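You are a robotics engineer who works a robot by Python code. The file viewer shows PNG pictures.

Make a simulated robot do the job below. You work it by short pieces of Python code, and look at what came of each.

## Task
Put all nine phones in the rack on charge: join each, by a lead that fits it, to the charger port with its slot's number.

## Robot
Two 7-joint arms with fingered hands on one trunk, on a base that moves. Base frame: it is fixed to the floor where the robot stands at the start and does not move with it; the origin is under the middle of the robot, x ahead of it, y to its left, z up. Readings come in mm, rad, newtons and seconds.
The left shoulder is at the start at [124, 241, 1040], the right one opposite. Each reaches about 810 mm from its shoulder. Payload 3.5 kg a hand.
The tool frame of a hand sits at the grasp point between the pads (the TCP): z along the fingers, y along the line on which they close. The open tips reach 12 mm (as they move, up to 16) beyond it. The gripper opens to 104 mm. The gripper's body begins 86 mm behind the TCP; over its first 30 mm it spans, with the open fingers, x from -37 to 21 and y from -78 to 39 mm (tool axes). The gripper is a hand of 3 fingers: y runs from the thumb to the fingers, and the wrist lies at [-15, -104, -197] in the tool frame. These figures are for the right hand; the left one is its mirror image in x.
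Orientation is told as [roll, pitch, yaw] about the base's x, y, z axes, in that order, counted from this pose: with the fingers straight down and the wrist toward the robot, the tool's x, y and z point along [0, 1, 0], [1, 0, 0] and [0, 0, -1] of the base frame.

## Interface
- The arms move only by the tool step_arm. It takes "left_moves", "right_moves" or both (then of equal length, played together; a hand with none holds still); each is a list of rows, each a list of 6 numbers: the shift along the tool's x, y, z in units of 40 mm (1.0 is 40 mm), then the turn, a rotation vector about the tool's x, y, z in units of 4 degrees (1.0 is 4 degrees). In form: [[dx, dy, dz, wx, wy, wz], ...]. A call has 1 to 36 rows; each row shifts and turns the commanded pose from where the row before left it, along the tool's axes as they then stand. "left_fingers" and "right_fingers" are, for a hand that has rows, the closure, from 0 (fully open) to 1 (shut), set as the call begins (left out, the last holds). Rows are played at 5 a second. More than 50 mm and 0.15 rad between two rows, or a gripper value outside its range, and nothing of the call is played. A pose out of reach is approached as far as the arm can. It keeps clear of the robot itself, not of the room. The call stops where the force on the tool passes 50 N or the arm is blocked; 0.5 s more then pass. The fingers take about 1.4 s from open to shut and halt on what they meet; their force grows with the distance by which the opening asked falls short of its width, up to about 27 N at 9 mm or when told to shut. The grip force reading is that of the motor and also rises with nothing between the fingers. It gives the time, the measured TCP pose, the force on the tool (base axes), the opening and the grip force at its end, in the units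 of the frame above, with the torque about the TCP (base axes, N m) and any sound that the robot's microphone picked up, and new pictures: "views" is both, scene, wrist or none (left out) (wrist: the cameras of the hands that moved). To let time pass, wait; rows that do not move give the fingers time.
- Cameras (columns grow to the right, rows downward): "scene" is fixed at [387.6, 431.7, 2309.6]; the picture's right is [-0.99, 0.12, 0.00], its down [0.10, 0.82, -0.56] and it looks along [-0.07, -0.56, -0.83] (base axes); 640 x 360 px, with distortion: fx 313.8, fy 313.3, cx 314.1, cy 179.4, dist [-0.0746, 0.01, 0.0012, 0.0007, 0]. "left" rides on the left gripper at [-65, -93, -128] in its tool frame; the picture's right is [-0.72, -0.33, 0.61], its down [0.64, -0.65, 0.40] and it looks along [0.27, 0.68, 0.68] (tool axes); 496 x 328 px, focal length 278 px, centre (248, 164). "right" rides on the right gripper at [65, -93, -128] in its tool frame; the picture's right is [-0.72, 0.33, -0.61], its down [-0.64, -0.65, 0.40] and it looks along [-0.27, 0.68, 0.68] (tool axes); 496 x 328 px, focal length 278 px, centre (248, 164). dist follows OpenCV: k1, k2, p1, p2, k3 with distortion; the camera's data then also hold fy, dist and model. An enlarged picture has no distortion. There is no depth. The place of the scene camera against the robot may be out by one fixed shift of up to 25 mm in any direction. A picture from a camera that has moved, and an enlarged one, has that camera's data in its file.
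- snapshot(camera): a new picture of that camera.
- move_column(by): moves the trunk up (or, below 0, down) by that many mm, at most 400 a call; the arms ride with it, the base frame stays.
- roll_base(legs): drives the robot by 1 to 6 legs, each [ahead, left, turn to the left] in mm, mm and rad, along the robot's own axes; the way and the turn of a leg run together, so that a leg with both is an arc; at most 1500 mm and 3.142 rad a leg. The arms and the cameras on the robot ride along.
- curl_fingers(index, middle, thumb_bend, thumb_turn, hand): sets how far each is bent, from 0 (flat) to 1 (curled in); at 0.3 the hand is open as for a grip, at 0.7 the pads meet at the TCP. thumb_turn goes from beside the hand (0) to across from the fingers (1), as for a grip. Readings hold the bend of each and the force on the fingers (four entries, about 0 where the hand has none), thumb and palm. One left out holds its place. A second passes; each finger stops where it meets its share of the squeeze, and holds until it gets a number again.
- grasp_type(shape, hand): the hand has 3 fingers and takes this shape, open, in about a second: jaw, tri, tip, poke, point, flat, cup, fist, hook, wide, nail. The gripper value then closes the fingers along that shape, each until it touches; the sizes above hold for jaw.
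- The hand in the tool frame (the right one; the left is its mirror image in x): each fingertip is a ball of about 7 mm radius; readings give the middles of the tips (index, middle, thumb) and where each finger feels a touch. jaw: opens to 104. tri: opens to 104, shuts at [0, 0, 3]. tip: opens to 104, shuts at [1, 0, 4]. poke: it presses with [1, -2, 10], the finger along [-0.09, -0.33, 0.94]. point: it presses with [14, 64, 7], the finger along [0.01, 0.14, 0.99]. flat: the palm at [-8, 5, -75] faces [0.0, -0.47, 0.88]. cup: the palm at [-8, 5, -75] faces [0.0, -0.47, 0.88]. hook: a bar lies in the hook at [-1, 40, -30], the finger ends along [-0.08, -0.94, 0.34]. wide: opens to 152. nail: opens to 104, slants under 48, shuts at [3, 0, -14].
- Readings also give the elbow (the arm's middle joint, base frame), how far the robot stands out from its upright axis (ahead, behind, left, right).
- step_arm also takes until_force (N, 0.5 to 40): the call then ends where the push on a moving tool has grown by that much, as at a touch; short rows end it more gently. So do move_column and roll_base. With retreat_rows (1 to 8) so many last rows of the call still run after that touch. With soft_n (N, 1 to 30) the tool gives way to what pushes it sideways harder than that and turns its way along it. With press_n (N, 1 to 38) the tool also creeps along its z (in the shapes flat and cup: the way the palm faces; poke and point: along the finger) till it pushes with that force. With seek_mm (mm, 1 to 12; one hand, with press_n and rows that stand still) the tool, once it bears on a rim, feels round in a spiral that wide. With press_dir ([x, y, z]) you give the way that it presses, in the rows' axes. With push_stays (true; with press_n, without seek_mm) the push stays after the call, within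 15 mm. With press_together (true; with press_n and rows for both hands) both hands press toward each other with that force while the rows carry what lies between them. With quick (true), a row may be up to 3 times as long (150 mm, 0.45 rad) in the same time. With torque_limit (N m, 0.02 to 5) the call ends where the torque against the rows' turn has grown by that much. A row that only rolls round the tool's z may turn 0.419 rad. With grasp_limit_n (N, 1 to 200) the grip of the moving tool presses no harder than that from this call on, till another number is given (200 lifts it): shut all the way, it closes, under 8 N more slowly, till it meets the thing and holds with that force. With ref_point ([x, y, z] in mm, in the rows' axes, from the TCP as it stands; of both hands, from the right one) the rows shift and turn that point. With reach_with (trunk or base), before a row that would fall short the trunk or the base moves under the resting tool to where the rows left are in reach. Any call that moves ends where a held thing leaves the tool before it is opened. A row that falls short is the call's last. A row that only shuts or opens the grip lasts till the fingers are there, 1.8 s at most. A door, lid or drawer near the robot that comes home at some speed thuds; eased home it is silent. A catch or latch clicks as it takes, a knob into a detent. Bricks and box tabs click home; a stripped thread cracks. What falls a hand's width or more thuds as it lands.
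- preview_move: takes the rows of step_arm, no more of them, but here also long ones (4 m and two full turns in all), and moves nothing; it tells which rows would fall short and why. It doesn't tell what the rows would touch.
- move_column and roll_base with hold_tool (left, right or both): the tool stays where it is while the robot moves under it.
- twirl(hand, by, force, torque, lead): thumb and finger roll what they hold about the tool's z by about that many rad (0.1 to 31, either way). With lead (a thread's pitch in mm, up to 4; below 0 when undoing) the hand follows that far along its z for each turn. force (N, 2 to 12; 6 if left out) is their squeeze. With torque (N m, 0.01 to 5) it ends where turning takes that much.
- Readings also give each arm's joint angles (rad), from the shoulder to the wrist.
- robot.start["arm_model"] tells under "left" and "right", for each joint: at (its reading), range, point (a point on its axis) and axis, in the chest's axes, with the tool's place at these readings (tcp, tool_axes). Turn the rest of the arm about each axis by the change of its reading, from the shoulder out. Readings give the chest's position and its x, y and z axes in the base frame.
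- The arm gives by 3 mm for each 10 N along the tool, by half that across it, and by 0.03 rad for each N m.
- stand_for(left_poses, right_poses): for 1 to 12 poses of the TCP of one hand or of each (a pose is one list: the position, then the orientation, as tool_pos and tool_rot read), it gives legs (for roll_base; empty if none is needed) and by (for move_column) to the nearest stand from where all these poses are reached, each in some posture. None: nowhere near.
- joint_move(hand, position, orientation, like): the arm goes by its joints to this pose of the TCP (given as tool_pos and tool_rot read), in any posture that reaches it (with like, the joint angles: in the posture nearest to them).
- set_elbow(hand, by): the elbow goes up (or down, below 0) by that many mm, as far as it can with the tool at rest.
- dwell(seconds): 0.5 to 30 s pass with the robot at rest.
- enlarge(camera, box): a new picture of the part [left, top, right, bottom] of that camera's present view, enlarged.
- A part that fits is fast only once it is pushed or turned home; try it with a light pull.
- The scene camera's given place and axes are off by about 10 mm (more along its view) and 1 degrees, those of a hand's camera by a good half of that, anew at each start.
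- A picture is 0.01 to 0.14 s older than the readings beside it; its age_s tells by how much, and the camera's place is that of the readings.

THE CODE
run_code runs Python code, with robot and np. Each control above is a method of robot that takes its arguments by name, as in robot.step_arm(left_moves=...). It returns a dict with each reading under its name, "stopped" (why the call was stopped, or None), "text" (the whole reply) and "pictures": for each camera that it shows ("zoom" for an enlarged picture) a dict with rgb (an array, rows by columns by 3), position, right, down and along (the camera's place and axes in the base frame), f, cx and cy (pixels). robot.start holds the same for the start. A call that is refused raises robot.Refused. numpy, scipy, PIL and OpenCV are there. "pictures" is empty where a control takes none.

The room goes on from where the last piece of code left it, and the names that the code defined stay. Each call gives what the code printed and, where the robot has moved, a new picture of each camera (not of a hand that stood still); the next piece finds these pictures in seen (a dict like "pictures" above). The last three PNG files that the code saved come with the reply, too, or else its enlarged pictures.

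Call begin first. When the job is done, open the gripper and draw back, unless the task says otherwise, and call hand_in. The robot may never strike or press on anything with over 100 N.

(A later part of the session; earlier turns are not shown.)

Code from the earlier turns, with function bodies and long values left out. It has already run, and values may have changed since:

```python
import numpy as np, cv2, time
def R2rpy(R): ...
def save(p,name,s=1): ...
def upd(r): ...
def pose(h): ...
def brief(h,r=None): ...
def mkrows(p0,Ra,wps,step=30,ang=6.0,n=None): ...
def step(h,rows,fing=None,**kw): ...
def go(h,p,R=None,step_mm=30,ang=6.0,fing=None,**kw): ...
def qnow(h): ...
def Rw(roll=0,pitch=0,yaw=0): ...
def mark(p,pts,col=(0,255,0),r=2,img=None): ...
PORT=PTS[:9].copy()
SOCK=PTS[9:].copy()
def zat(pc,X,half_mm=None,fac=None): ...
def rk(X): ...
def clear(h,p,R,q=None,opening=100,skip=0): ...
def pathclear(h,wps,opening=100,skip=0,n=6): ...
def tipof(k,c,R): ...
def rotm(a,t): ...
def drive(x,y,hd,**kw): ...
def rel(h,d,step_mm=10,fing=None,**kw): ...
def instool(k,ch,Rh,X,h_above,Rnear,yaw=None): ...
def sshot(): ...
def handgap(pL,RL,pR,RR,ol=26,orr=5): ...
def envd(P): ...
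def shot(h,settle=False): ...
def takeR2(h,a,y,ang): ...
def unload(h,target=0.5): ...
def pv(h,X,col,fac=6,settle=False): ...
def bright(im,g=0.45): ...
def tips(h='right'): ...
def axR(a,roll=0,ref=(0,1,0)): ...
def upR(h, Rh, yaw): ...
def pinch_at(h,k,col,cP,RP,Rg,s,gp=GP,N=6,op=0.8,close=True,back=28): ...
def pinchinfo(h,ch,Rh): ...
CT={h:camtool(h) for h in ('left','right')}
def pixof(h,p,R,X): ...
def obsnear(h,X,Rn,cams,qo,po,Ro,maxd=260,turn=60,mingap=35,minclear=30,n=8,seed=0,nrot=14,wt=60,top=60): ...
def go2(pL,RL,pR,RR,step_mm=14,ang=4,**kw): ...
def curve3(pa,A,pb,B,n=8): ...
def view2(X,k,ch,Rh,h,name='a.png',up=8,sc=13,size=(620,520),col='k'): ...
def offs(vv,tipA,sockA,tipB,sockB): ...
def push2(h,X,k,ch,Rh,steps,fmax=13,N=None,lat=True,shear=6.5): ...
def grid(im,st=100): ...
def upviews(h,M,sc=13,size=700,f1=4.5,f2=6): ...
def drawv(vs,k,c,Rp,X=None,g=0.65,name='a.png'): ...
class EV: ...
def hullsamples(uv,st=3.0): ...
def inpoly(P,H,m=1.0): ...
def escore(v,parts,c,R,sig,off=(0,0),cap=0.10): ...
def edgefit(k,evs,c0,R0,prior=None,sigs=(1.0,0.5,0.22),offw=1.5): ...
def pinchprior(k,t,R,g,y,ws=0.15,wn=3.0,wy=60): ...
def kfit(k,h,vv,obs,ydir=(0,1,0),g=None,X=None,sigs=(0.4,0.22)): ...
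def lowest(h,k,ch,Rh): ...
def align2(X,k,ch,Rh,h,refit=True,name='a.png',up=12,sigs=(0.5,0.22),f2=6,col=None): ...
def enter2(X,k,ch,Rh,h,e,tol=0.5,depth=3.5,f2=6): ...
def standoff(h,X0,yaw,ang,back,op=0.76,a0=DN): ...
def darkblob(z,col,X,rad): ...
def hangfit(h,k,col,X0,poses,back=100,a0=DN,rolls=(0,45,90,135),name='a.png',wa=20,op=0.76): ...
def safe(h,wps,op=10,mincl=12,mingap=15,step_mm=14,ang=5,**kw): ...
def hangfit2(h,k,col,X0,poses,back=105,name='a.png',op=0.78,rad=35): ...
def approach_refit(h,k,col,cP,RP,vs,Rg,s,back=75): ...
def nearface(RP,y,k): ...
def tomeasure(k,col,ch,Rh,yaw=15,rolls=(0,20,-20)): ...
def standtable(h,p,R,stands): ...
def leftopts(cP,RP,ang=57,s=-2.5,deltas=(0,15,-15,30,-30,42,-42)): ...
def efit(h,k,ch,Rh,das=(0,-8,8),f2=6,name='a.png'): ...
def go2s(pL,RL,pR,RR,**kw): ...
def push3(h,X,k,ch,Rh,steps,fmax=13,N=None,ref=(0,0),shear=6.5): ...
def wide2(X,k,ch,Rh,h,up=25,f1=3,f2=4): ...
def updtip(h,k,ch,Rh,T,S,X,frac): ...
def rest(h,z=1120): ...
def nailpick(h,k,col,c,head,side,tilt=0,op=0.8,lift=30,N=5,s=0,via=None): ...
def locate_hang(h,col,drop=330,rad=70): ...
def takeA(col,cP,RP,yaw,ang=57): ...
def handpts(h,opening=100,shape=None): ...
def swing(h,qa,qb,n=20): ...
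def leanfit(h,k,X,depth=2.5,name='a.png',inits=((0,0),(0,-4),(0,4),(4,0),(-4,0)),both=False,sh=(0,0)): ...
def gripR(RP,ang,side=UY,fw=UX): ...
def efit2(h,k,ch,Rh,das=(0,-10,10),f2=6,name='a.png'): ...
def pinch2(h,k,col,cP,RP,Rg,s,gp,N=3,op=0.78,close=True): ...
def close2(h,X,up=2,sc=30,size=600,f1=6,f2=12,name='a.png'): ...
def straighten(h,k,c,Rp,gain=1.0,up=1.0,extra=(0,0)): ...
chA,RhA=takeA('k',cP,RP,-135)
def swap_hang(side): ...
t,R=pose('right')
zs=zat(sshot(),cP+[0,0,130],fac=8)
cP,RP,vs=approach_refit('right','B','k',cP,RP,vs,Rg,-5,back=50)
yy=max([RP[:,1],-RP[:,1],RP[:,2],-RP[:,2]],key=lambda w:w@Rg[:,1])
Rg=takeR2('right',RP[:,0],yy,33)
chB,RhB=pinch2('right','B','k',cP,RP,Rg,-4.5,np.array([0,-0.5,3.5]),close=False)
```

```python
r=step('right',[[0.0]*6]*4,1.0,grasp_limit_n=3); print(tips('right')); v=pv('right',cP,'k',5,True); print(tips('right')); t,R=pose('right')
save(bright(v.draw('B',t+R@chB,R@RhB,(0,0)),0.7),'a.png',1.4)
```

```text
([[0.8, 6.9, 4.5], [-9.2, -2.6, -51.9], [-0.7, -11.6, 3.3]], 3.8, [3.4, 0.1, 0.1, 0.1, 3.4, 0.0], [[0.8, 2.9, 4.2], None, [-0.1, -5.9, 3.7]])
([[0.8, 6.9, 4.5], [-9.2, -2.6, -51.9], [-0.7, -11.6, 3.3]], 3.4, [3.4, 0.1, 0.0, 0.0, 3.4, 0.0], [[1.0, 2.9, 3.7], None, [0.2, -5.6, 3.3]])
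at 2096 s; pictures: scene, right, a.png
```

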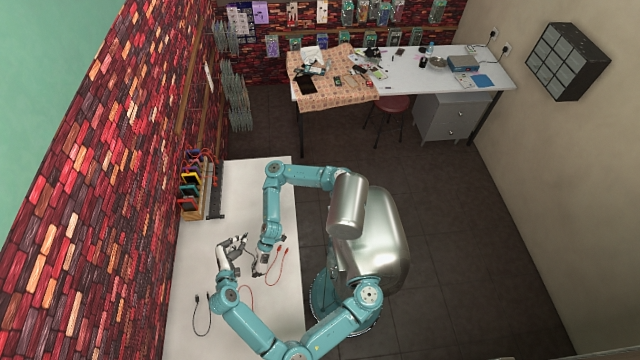

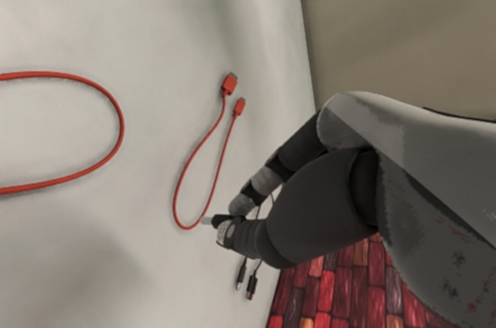

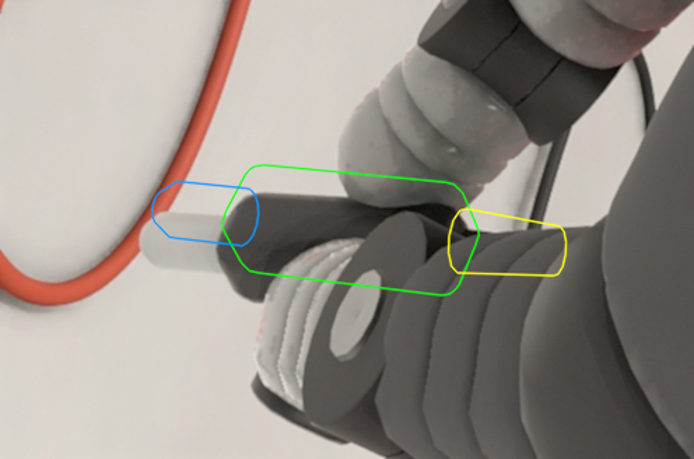

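```python
chB=chB+[0,-1.7,0]
chB,RhB=tomeasure('B','k',chB,RhB,yaw=60); print(qnow('right'),qnow('left'))
t,R=pose('right'); z=zat(sshot(),t+[-20,70,80],fac=6); save(bright(z['rgb'],0.8),'b.png',1.3)
```

```text
([[0.8, 6.9, 4.5], [-8.0, -3.4, -56.2], [-0.3, -12.0, 2.8]], 1.8, [5.2, 0.0, 0.0, 0.1, 5.2, 0.0], [[0.7, 2.4, 3.8], None, [1.1, -5.3, 3.5]])
([[0.8, 6.9, 4.5], [-8.2, -2.9, -56.9], [-0.3, -12.0, 2.8]], 2.0, [5.5, 0.0, 0.0, 0.0, 5.4, 0.1], [[0.5, 3.7, 4.0], None, [0.1, -6.2, 4.4]]) ([[-2.0, 7.0, 4.8], [9.0, -1.7, -58.5], [-0.2, -11.2, 2.5]], 0.2, [6.5, 0.0, 0.0, 0.0, 6.5, 0.0], [[-1.1, 1.5, 4.1], None, [-0.4, -6.2, 2.4]])
-140.8 in hand [ 0.88 -1.4   8.54] axis [0.41 0.   0.91] thick [ 0.57 -0.78 -0.25] [-0.53 -0.17 -0.31  0.34]
-137.0 in hand [ 0.74 -1.12  8.97] axis [0.4  0.01 0.92] thick [-0.41 -0.89  0.19] [-0.53 -0.09 -0.28  0.26]
-137.0 in hand [ 0.68 -1.23  9.54] axis [0.39 0.02 0.92] thick [-0.   -1.    0.02] [-0.68 -0.21 -0.48  0.44]
pinch centre in plug frame [-4.7 -0.4  1.8] pinch line [ 0.11 -0.64 -0.76]
[ 1.38  0.84 -1.56  2.13  0.53 -1.02  0.29] [ 1.66  0.65 -1.47  2.14  0.74 -0.84 -0.22]
at 2110 s; pictures: scene, right, left, a.png, b.png
```

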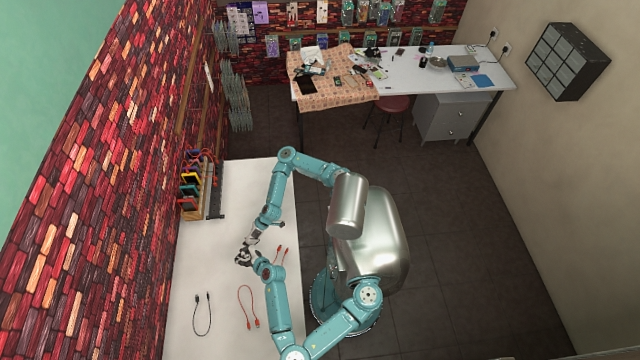

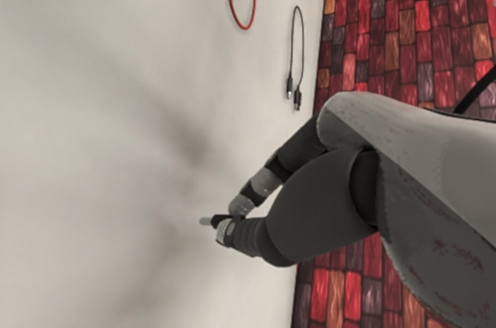

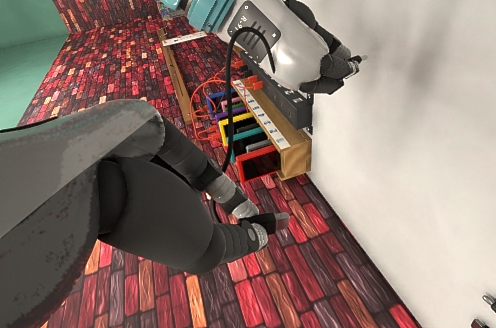

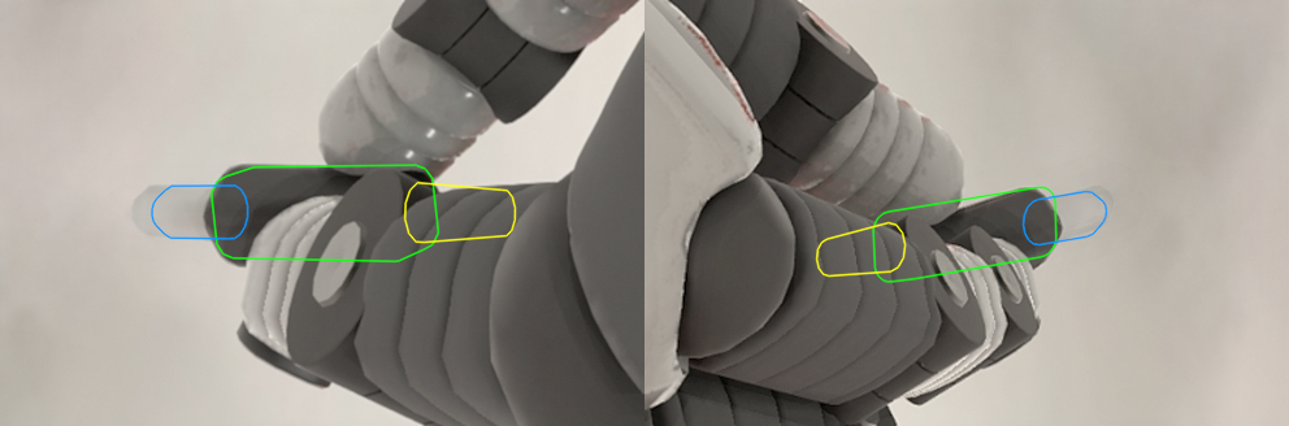

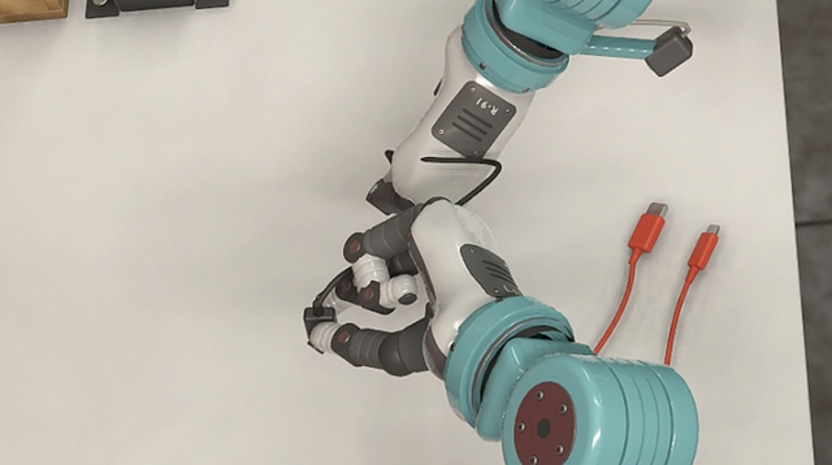

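```python
RhB=axR(np.array([0.40,0.01,0.916]),90,[0,1,0]); chB=np.array([1.3,-1.6,9.6])
pL,RL=pose('left'); pR,RR=pose('right'); print(pL,pR); go2s(pL+[0,-10,-10],RL,pR+[0,0,70],RR)
drive(100,-468,0)
X=PORT[3].copy(); pI,RI=instool('A',chA,RhA,X,25,pose('left')[1]); print(pI,np.degrees(R2rpy(RI)))
pO,RO=np.array([728,-648,945.]),Rw(-35,-6,70)
print(handgap(pI-[0,0,35],RI,pO-[0,0,20],RO,10,10)[0],pathclear('right',[(pO,RO),(pO-[0,0,20],RO)],10),pathclear('left',[(pI,RI),(pI-[0,0,35],RI)],10),pixof('right',pO,RO,X))
```

```text
[ 623.6  -59.1 1079.3] [ 610.9 -207.9  910.6]
base [97.4, -460.1, -0.003] None
[ 776.12 -513.41  949.15] [ 60.     0.   -91.23]
47.41704340900708 (np.float64(0.00556092774664713), np.float64(22.905749652456723), array([ 1.49,  0.83, -1.6 ,  1.63,  1.06, -0.48, -0.36])) (np.float64(0.00012853719951405197), np.float64(6.3545551642592955), array([ 1.36,  0.21, -1.56,  1.2 ,  0.45, -0.35, -0.33])) [232.04 107.4 ]
at 2114 s; pictures: scene, right, left
```

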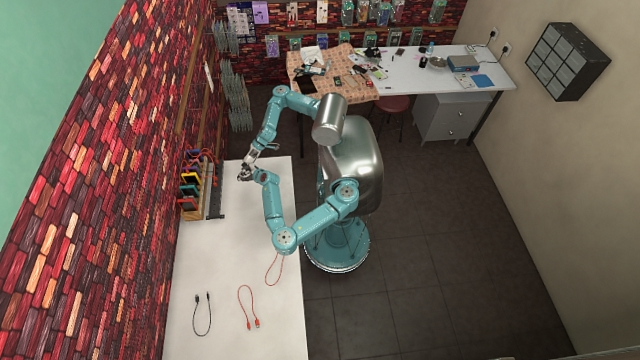

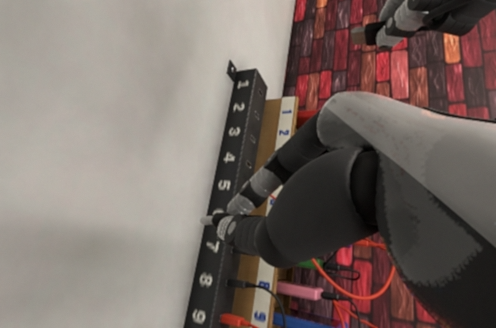

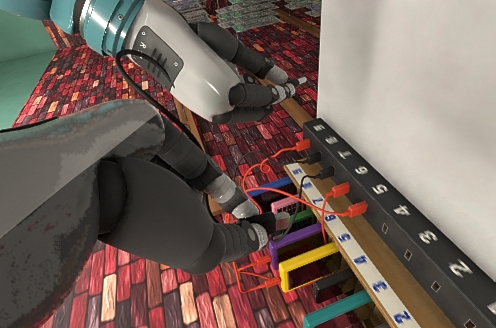

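```python
go2s(pI+[-45,5,50],RI,pO+[-35,10,10],RO); go2s(pI,RI,pO+[-4,0,-15],RO); print(tips('left')[2],tips('right')[2],qnow('left'),qnow('right'))
e,chA,RhA,vv=align2(X,'A',chA,RhA,'left')
```

```text
[6.5, 0.0, 0.0, 0.0, 6.5, 0.0] [4.6, 0.0, 0.0, 0.0, 4.6, 0.0] [ 1.43  0.23 -1.57  1.25  0.53 -0.4  -0.35] [ 1.47  0.85 -1.57  1.67  1.03 -0.5  -0.33]
to socket [ -2.23   3.54 -24.17] readings [ -2.4   2.8 -24.2] lean [ 1.4 -0.6] yaw 3.0 score -31 [([0.58, 0.55], 0.87), ([0.29, 0.07], 0.94)] shift [-0.1  0.4  0.5]
at 2118 s; pictures: scene, right, left, a.png
```

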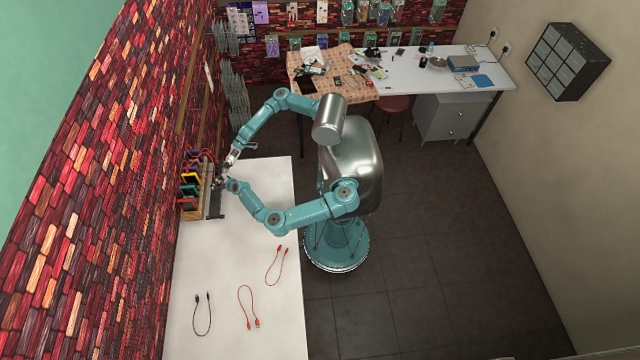

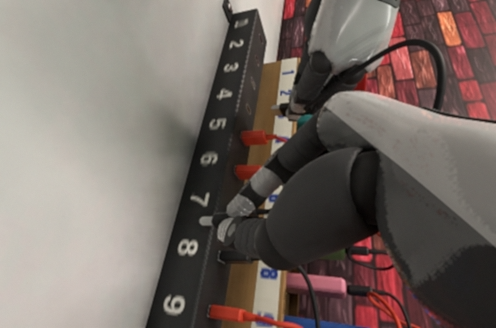

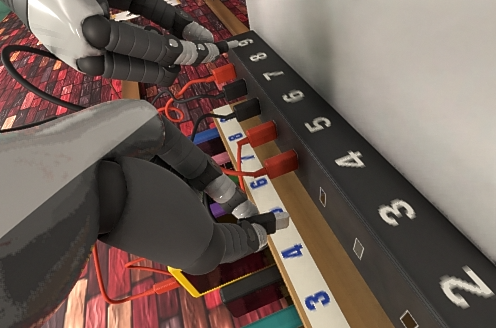

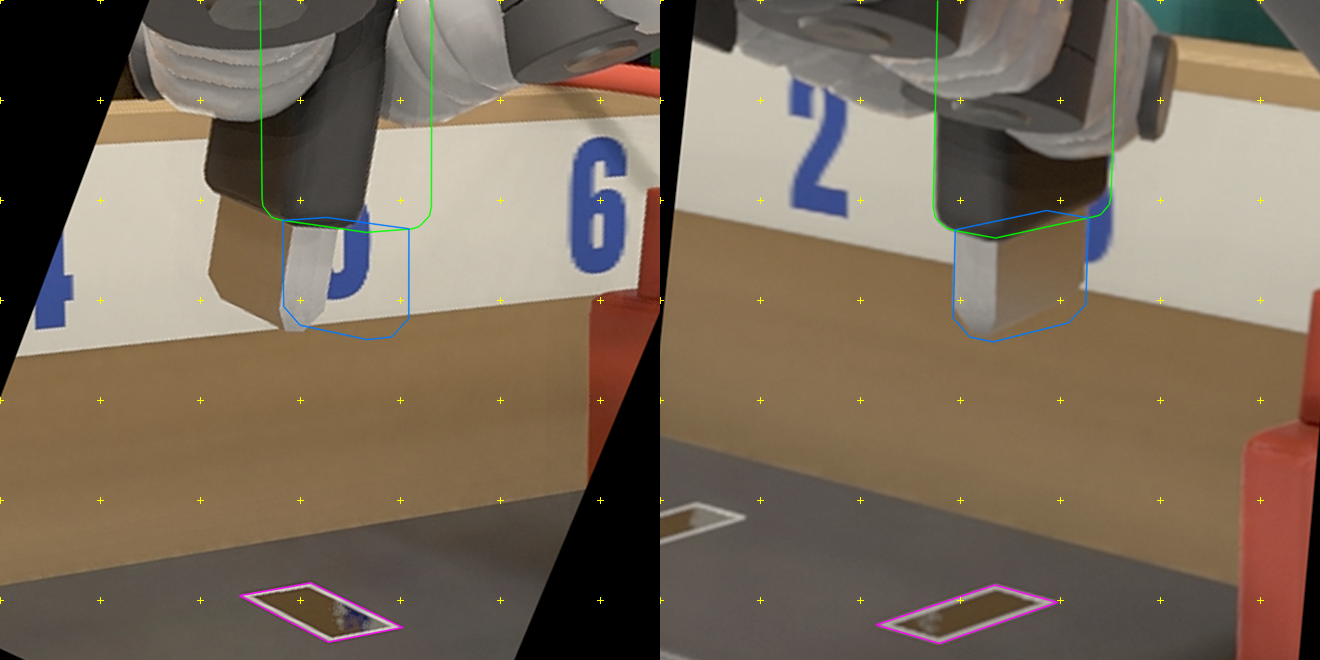

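```python
chA,RhA=kfit('A','left',vv,[(0,284,205,12),(0,266,310,21),(1,362,215,12),(1,355,315,21)],ydir=(0,1,0),g=(-1,-2,3.6),X=X); pinchinfo('left',chA,RhA)
pI2,RI2=instool('A',chA,RhA,X,12,pose('left')[1]); print(pI2,np.degrees(R2rpy(RI2)),pathclear('left',[(pI2,RI2),(pI2-[0,0,22],RI2)],10))
```

```text
key res [ 0.2  1.6  0.3  1.3  0.  -1.4  0.2 -1.6]
key [-2.39 -2.12  7.97] [-0.81 -0.15  0.56] edge -71.5 [-2.38 -2.56  8.42] [-0.8  -0.14  0.58] thick [-0.1   0.99  0.1 ] [-0.03 -0.33 -0.3   0.46]
pinch centre in plug frame [-3.9 -3.1 -0.1] pinch line [0.02 0.02 1.  ]
[ 773.57 -513.64  937.45] [ 53.95  -7.78 -92.46] (np.float64(3.984954617479285e-05), np.float64(5.910133664408818), array([ 1.42,  0.24, -1.64,  1.17,  0.72, -0.2 , -0.37]))
at 2118 s; pictures: a.png
```

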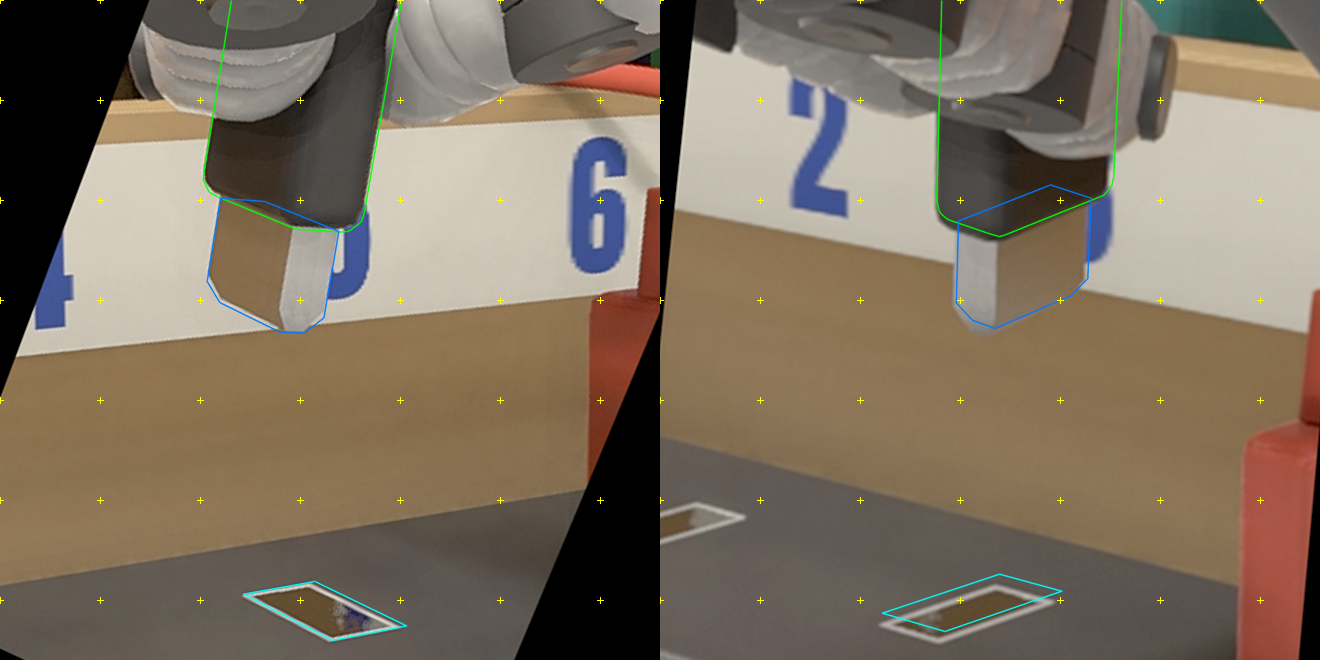

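```python
t,R=pose('left'); r=step('left',mkrows(t,R,[(pI2,RI2)],4,3)+[[0.0]*6]); r=rel('right',[0,3,-8],4)
e,chA,RhA,vv=align2(X,'A',chA,RhA,'left',name=None)
ok,chA,RhA=enter2(X,'A',chA,RhA,'left',e)
if ok:
    t,R=pose('left'); ref=(rk(t+R@tipof('A',chA,RhA))-rk(X))[:2]*0.5
    ok2=push3('left',X,'A',chA,RhA,[2,2,2],fmax=5,ref=ref)
    c,Rp,vv=leanfit('left','A',X,depth=3,inits=((0,0),),both=True,name='b.png')
print(tips('right'))
```

```text
to socket [ -0.4   -0.01 -14.41] readings [  0.3  -0.2 -13. ] lean [-0.4  0.3] yaw -0.0 score -70 [([0.01, 0.25], 0.86), ([0.33, -0.55], 0.96)] shift [ 0.4  0.1 -0.1]
to socket [ 0.49  0.09 -1.71] readings [ 0.9 -0.1 -1.6] lean [-0.5  0. ] yaw 0.2 score -70 [([0.11, 0.06], 0.85), ([0.13, 0.27], 0.72)] shift [0.  0.1 0.4]
tip [-1.6  0.1 -3. ] F [-0.7, 0.7, 2.9] ([[-2.0, 7.0, 4.8], [9.0, -1.7, -58.5], [1.1, -11.2, 3.2]], 0.2, [6.5, 0.0, 0.1, 0.0, 6.8, 0.1], [[-1.2, 1.5, 3.8], None, [0.1, -6.8, 4.1]]) []
tip by readings [-0.29 -0.46 -3.02] lean [-0.5  0.1]
tip [-1.8 -0.  -3.4] F [-0.4  0.4  3.6] ff 6.5 0.0 6.9 [-2.   7.   4.8] [  1.1 -11.2   3.2] None []
tip [-0.3 -0.8 -4.9] F [-0.3 -0.5  5.1] ff 6.7 0.1 7.0 [-2.   7.   4.8] [  1.1 -11.2   3.2] None []
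-48.8 tip [ 0.5  0.1 -3. ] lean [-0.9 -4.4] yaw -0.7 [-0.2  0.3  0.   0. ]
([[1.9, 7.5, 4.7], [-8.2, -2.9, -56.9], [1.2, -9.4, 2.4]], 0.9, [4.0, 0.0, 0.1, 0.1, 3.9, 0.0], [[2.1, 5.7, 5.1], None, [0.9, -3.9, 3.5]])
at 2125 s; pictures: scene, right, left, a.png, b.png
```

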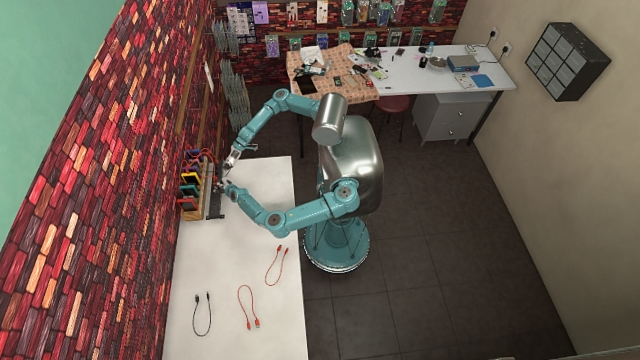

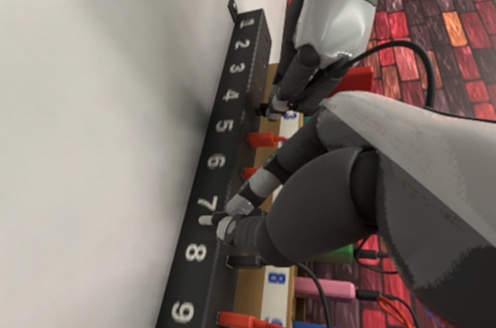

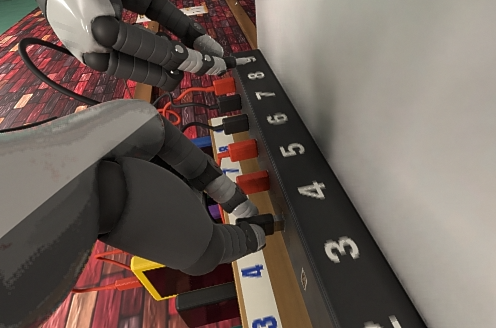

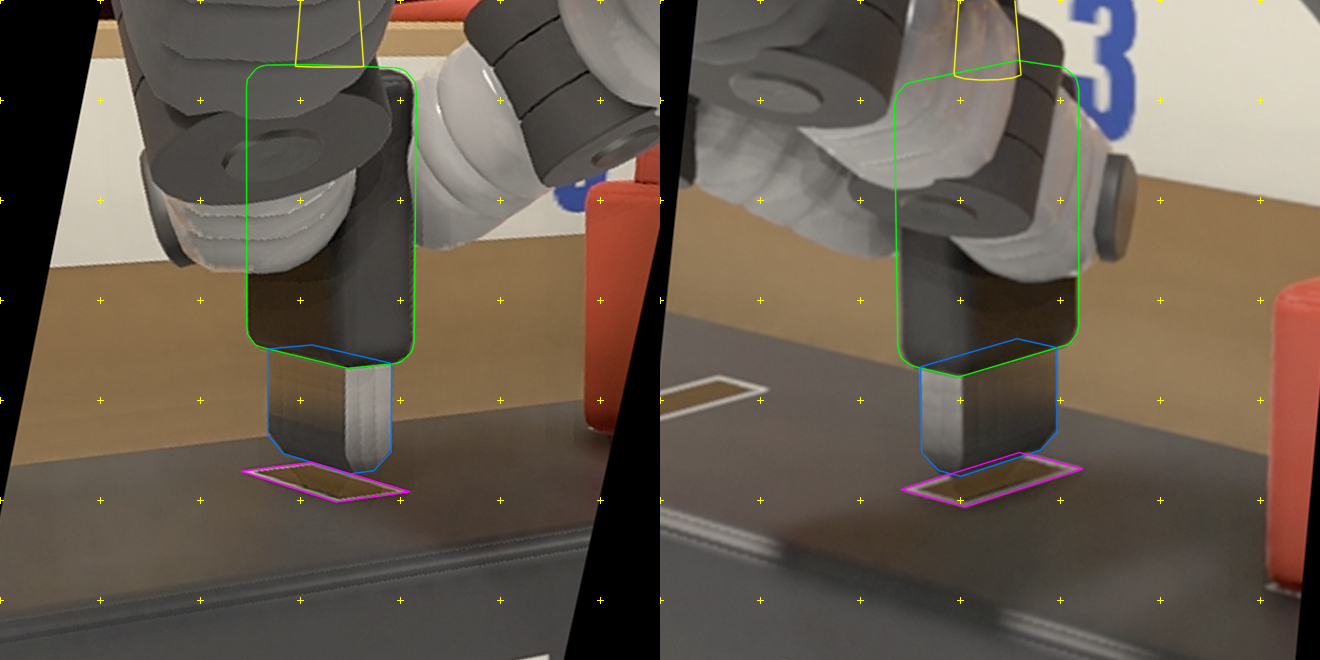

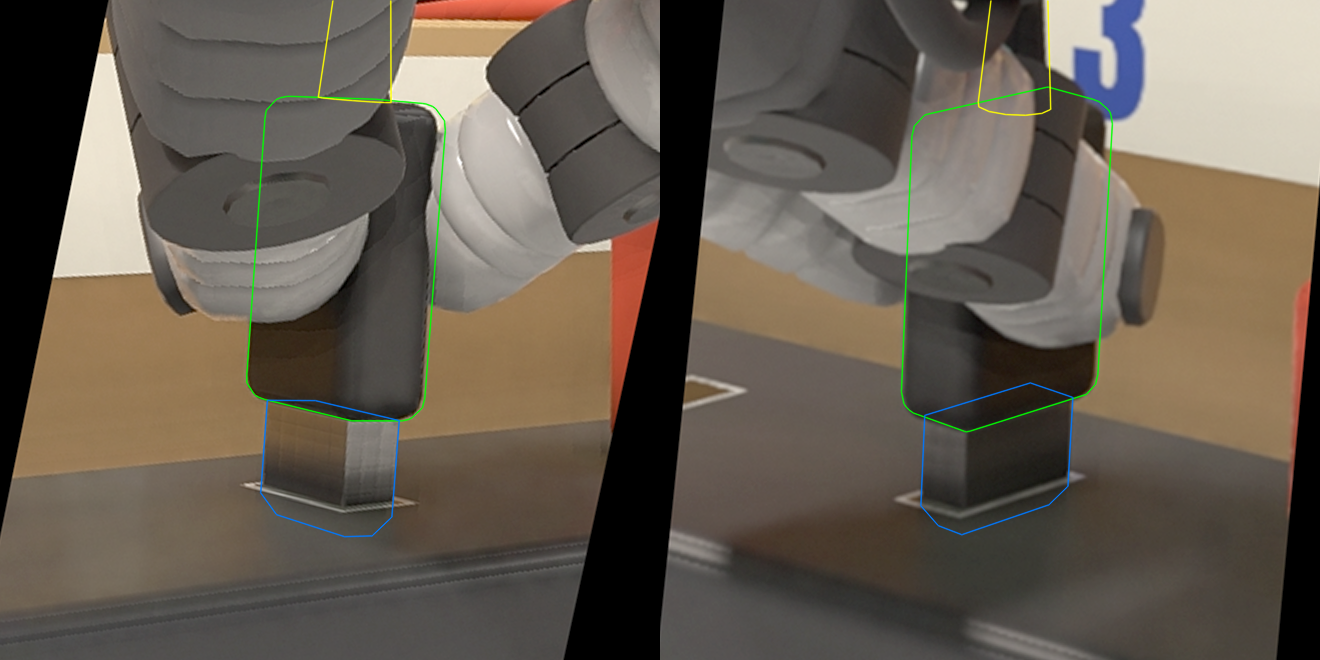

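```python
straighten('left','A',c,Rp,0.9,0); t,R=pose('left'); ref=(rk(t+R@tipof('A',chA,RhA))-rk(X))[:2]; print(ref)
ok2=push3('left',X,'A',chA,RhA,[2,2,2,2,1.5,1.5,1.5,1.5],fmax=11,N=10,ref=np.clip(ref,-1,1))
vv,ims=view2(X,'A',chA,RhA,'left','b.png',up=10); print(tips('right'))
```

```text
after turn [-0.7, 0.1, 3.6] [[-2.0, 7.0, 4.8], [9.0, -1.7, -58.5], [1.1, -11.2, 3.2]] []
[-0.87  0.01]
tip [-0.7  0.2 -5.6] F [-1.6 -0.1  4.6] ff 11.1 0.1 11.2 [-1.4  7.1  5.4] [ 2.2 -9.1  2.9] None []
tip [-1.  -1.6 -6. ] F [-1.3 -0.3  7. ] ff 11.3 0.1 11.2 [-1.4  7.1  5.4] [ 2.2 -9.1  2.9] None []
tip [-0.9 -0.5 -7.8] F [-0.8 -0.7  7.6] ff 11.3 0.0 11.1 [-1.4  7.1  5.4] [ 2.2 -9.1  2.9] None []
tip [-1.4 -0.9 -8.9] F [-1.6  0.8 10. ] ff 11.1 0.0 11.1 [-1.4  7.1  5.4] [  3.5 -10.4   3.2] None []
tip [-1.  -0.1 -9. ] F [-2.8 -1.3 11.7] ff 11.6 0.0 11.2 [-1.4  7.1  5.4] [ 3.4 -9.2  2.5] None []
tip by readings [-0.65 -0.73 -9.17] lean [-0.1  4.2]
([[2.2, 5.9, 3.9], [-8.2, -2.9, -56.9], [1.2, -9.4, 2.4]], 2.8, [4.9, 0.1, 0.1, 0.0, 5.0, 0.0], [[1.4, 4.1, 3.6], None, [0.3, -3.2, 2.1]])
at 2130 s; pictures: scene, left, b.png
```

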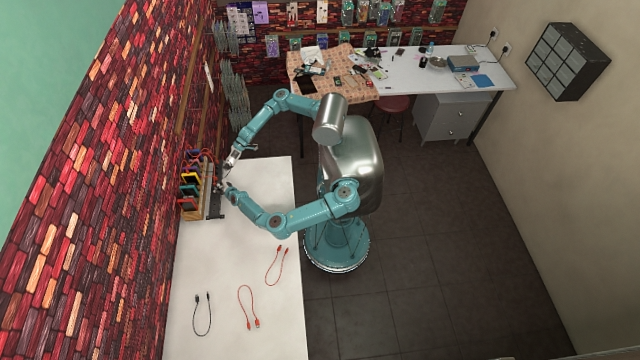

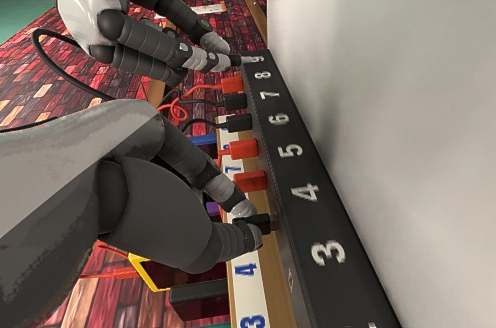

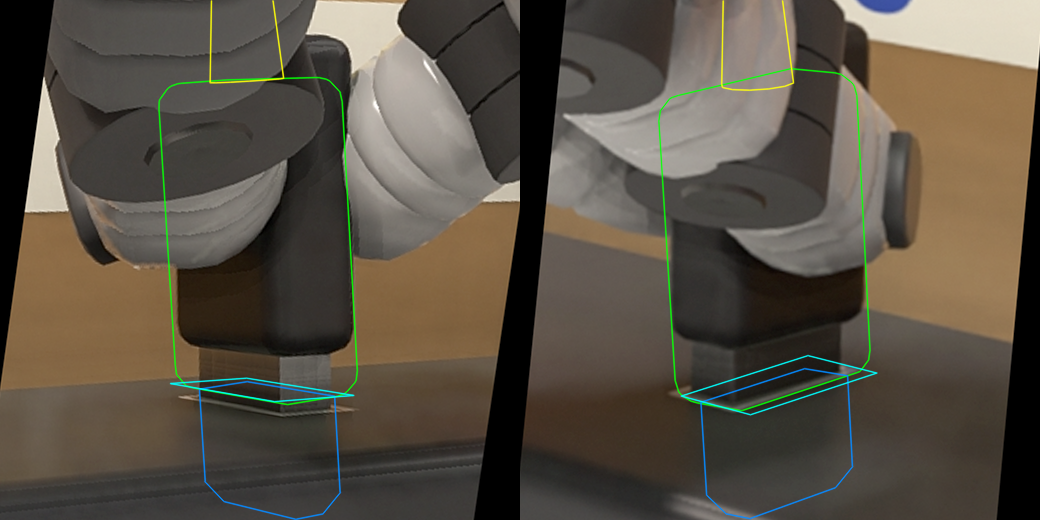

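```python
ok2=push3('left',X,'A',chA,RhA,[1.5,1.5,1.5,1.5],fmax=14,N=12,ref=(-1.2,-0.3),shear=8)
vv,ims=view2(X,'A',chA,RhA,'left','b.png',up=10); print(tips('left'))
```

```text
tip [-0.6 -0.8 -9.7] F [-1.9 -0.3 10.6] ff 12.0 0.0 11.9 [-1.3  8.5  4.9] [ 2.8 -9.5  1.7] None []
tip [ -1.   -0.5 -10. ] F [-2.8 -0.6 12.6] ff 12.2 0.0 12.2 [-1.3  8.5  4.9] [ 4.6 -7.5  2.3] None []
tip [  0.2  -0.5 -12.9] F [-3.7 -0.2 10.9] ff 12.3 0.0 12.3 [-1.3  8.5  4.9] [ 4.6 -7.5  2.3] None ['heard: snap']
tip by readings [  0.4   -0.26 -13.45] lean [0.  4.2]
([[-1.3, 8.5, 4.9], [9.0, -1.7, -58.5], [4.6, -7.5, 2.3]], 0.2, [12.3, 0.0, 0.0, 0.0, 12.3, 0.1], [[0.0, 4.2, 4.2], None, [2.5, -2.9, 3.0]])
at 2132 s; pictures: scene, left, b.png
```

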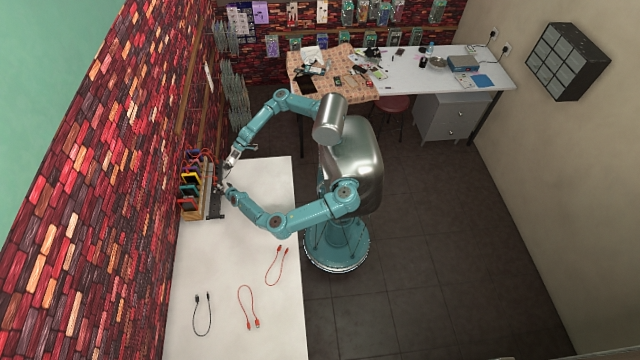

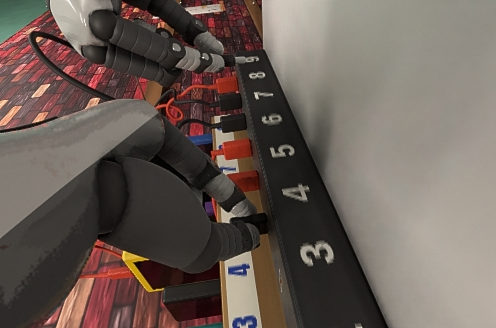

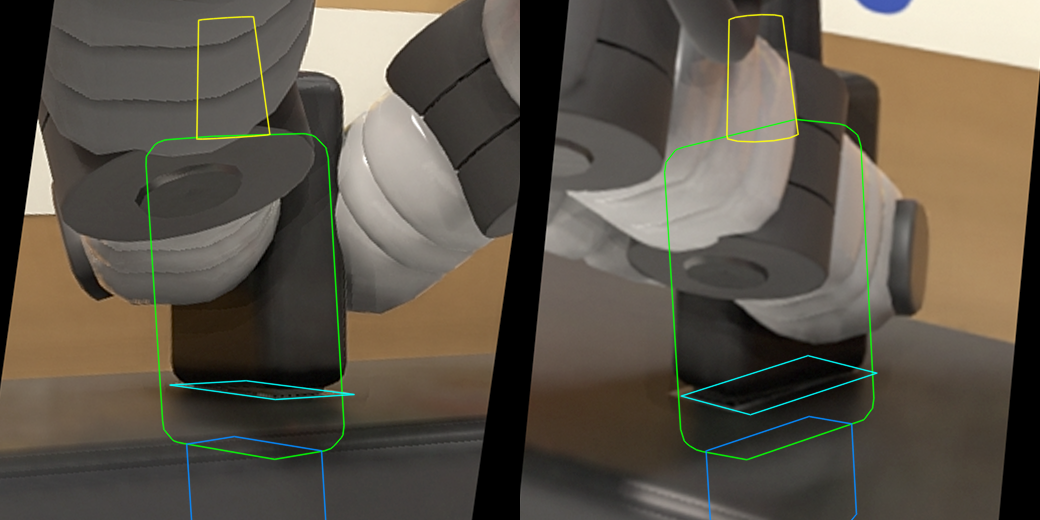

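```python
unload('left'); r=step('left',[[0.0]*6]*4,0.85); t,R=pose('left')
r=go('left',t+[-32,2,14],None,6,until_force=3); t,R=pose('left'); r=safe('left',[(t+[-25,45,15],R),(t+[-50,130,50],R)],op=18,step_mm=10,mincl=5); brief('left'); print(tips('right'))
za=zat(sshot(),np.array([740,-570,980.]),fac=7); zb=zat(shot('left'),np.array([730,-590,980.]),fac=1.7)
save(np.hstack([bright(za['rgb'][:328],0.8),bright(zb['rgb'],0.8)]),'a.png',1.25)
```

```text
unload [0.4, -1.3, 2.2]
unload [-1.4, -1.3, 2.1]
unload [-0.8, -1.5, 0.2]
left t 2142.1 pos [ 690.9 -377.9  975.7] rpy [ 53.1 -11.5 -92.4] F [ 0.5 -0.7 -0.3] w 14.2 gf 0.1 stop None
([[0.3, 6.5, 4.6], [-8.2, -2.9, -56.9], [0.2, -11.0, 2.6]], 0.0, [4.6, 0.1, 0.0, 0.0, 4.6, 0.0], [[1.1, 4.7, 3.9], None, [-0.3, -4.5, 3.1]])
at 2142 s; pictures: scene, left, a.png
```

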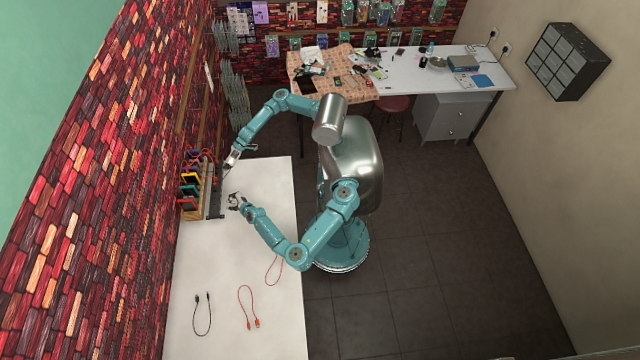

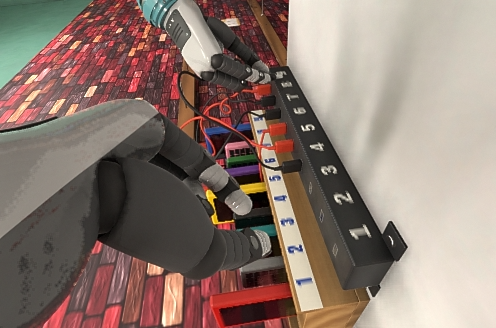

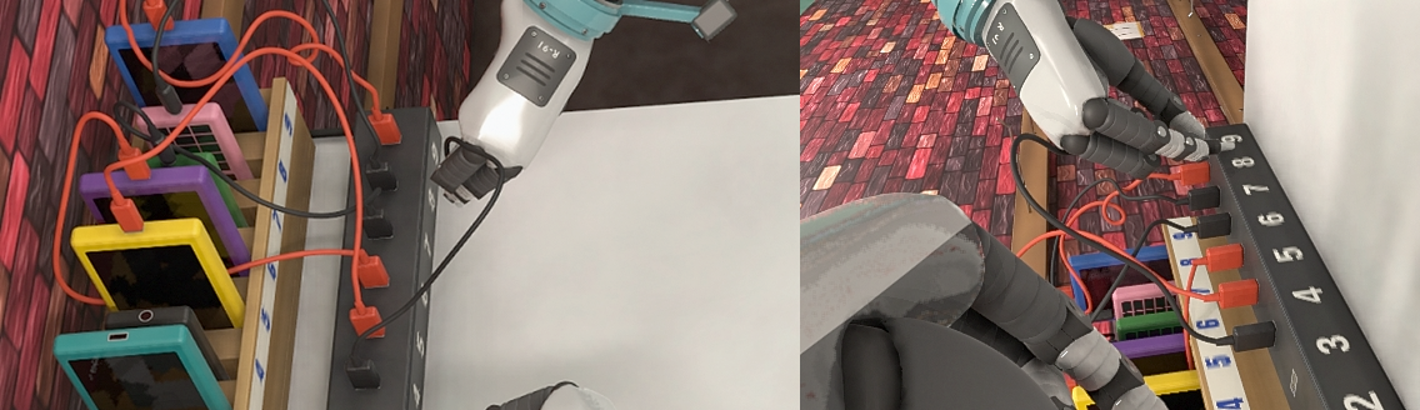

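```python
rest('left'); t,R=pose('right')
r=safe('right',[(np.array([700,-600,970.]),Rw(-30,-3,70)),(np.array([690,-520,1010.]),Rw(-25,0,65))],op=10,step_mm=10); print(tips('right'))
X=SOCK[3].copy(); print(X)
for yaw in (-5,5,15,25,35):
    Rt=upR('right',RhB,yaw); pt=X-[0,0,9]-Rt@tipof('B',chB,RhB)
    print(yaw,np.degrees(R2rpy(Rt)).round(),'clear',round(clear('right',pt,Rt,None,10),1),round(clear('right',pt,Rt,None,22),1),standtable('right',pt,Rt,[(-365,0.36,340),(-365,0.36,280),(-365,0.2,340),(-300,0.2,340),(-300,0,340),(-420,0.36,340),(-250,0,340)]))
za=zat(sshot(),np.array([740,-520,1000.]),fac=7); save(bright(za['rgb'],0.8),'a.png',1.4)
```

```text
([[0.3, 6.5, 4.6], [-8.2, -2.9, -56.9], [-0.7, -10.9, 1.9]], 0.0, [4.6, 0.0, 0.0, 0.1, 4.6, 0.0], [[0.8, 4.5, 3.7], None, [0.0, -2.9, 2.9]])
[ 884.   -514.54  988.28]
-5 [-24.   1.  -5.] clear 8.8 8.6 [(0.61, -1.35), (0.49, -1.52), None, None, None, (0.16, -1.16), None]
5 [-24.   1.   5.] clear 7.7 7.4 [(0.69, -1.31), (0.53, -1.47), None, (0.38, -1.09), None, (0.63, -1.3), None]
15 [-24.   1.  15.] clear 4.2 3.1 [(0.75, -1.26), (0.59, -1.41), (0.41, -1.07), (0.6, -1.11), None, (0.75, -1.25), None]
25 [-24.   1.  25.] clear 0.5 -1.5 [(0.82, -1.19), (0.66, -1.35), (0.59, -1.06), (0.69, -1.07), None, (0.82, -1.19), None]
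35 [-24.   1.  35.] clear -2.6 -5.1 [(0.91, -1.1), (0.75, -1.26), (0.66, -1.01), (0.72, -1.03), None, (0.89, -1.12), None]
at 2150 s; pictures: scene, right, left, a.png
```

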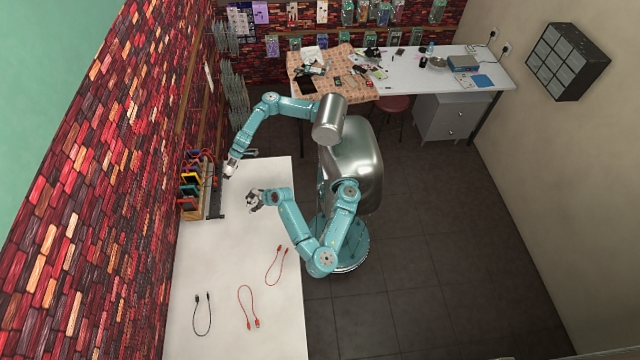

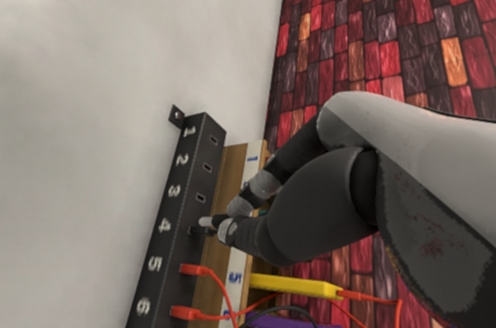

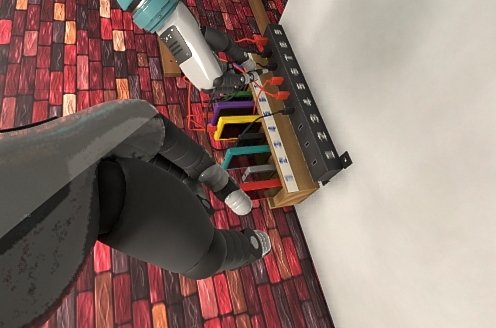

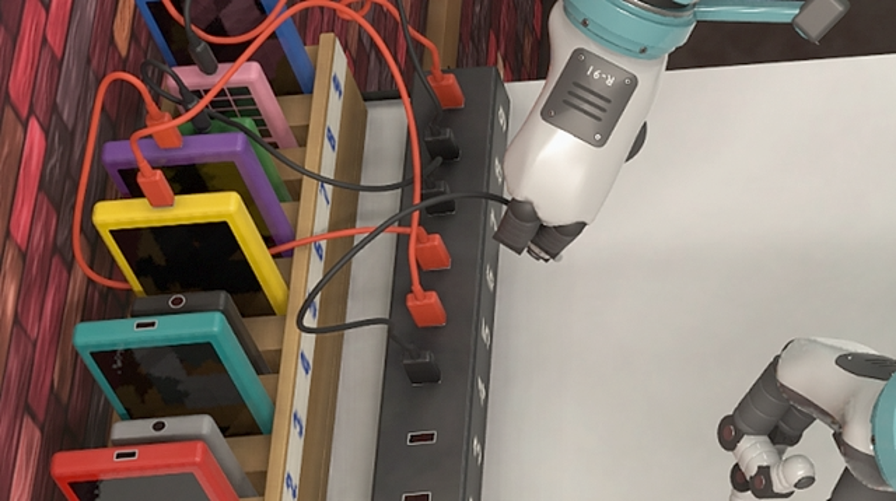

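```python
drive(100,-365,0.36,hold_tool='right'); r=upd(robot.move_column(by=60,hold_tool='right')); COL=340; print(qnow('right'),qnow('left')); brief('right'); brief('left')
Rt=upR('right',RhB,3); pt=X+[0,0,55]-Rt@tipof('B',chB,RhB); print(pt)
r=safe('right',[(np.array([715,-460,1060.]),Rw(-24,0,55)),(np.array([775,-435,1095.]),Rw(-24,0,35))],op=10,step_mm=10); print(tips('right')[2],r['right_wrist_force'])
ims=[bright(zat(sshot(),np.array([800,-500,1020.]),fac=7)['rgb'],0.8)]
r=safe('right',[(np.array([850,-460,1095.]),Rw(-24,0,12)),(pt,Rt)],op=10,step_mm=10); print(tips('right')[2],r['right_wrist_force'],qnow('right'))
ims.append(bright(zat(sshot(),np.array([820,-500,1020.]),fac=7)['rgb'],0.8)); save(np.hstack(ims),'a.png',1.1)
```

```text
base [101.7, -371.9, 0.342] None
[ 1.49  1.35 -1.55  2.03  1.06 -0.78 -0.05] [ 1.4   1.04 -0.89  2.29  1.2  -1.29 -0.26]
right t 2157.0 pos [ 689.7 -526.6 1010.7] rpy [-24.9   0.2  64.7] F [ 0.2 -0.4 -0.1] w 0.0 gf 5.1 stop None
left t 2157.0 pos [ 472.5  -17.1 1182.3] rpy [ 39.7   0.2 -50.1] F [-0.3 -0.6  0. ] w 14.2 gf 0.1 stop None
[ 885.55 -511.8  1072.83]
[4.7, 0.0, 0.0, 0.1, 4.8, 0.1] [0.1, 0.7, -0.4]
[4.8, 0.0, 0.0, 0.0, 4.7, 0.0] [0.1, 0.8, -0.6] [ 1.67  0.47 -1.49  0.72  0.86 -1.26  0.49]
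at 2165 s; pictures: scene, right, left, a.png
```

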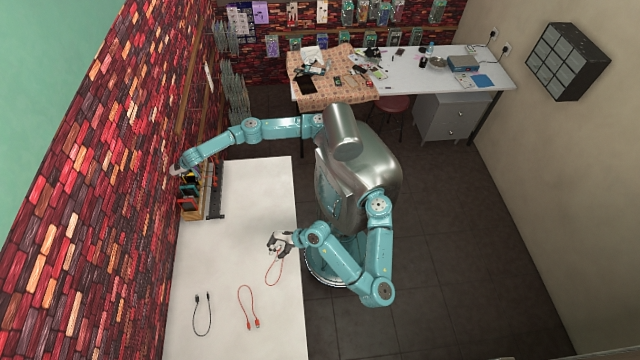

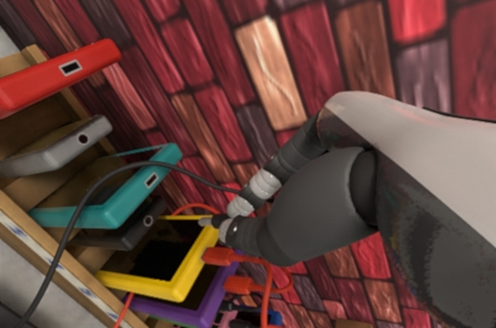

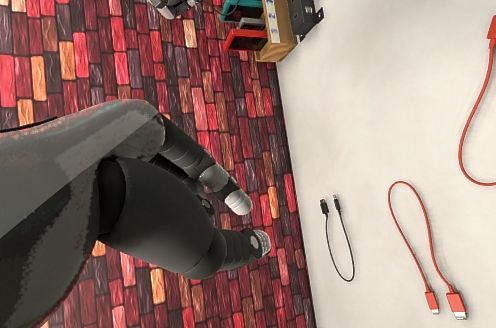

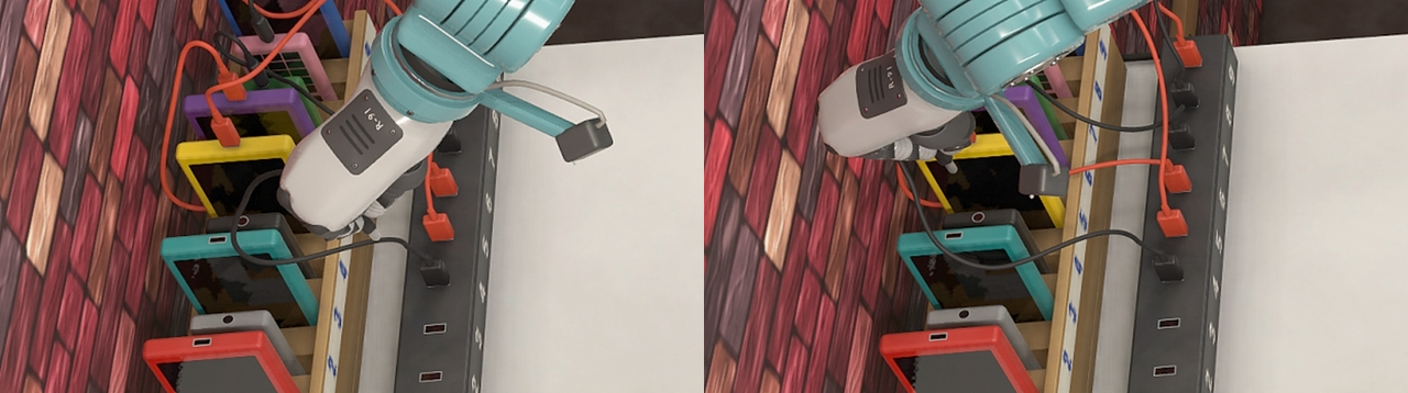

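```python
pO,RO=X+np.array([-190,60,95]),Rw(69,-8,-87)
print(pathclear('left',[(pO+[-60,120,30],RO),(pO,RO)],15),handgap(pO,RO,pt-[0,0,64],Rt,15,10)[0],(rk(pO+RO@CT['left']['o'])-rk(X)).round())
r=safe('left',[(pO+[-60,120,30],RO),(pO,RO)],op=15,step_mm=20); print(qnow('left'))
r=safe('right',[(pt-[0,0,30],Rt)],op=10,step_mm=6,mincl=5); print(r['right_wrist_force'],tips('right'))
vv,ims=view2(X,'B',chB,RhB,'right','a.png',up=22,sc=9,size=(700,700))
```

```text
(np.float64(0.014539855423071998), np.float64(154.2259281814633), array([ 1.22, -0.23, -1.35,  1.23,  0.22, -0.5 , -0.39])) 63.1647408486582 [-345.  136.   63.]
[ 1.31 -0.22 -1.47  1.22  0.14 -0.47 -0.16]
[-0.3, 0.5, -0.6] ([[1.5, 5.8, 5.1], [-8.2, -2.9, -56.9], [-0.7, -10.9, 1.9]], 0.0, [5.2, 0.1, 0.1, 0.0, 5.2, 0.0], [[1.1, 4.9, 5.2], None, [-0.4, -4.4, 3.8]])
tip by readings [ 1.56 -3.4  24.32] lean [-0.   0.1]
at 2172 s; pictures: scene, right, left, a.png
```

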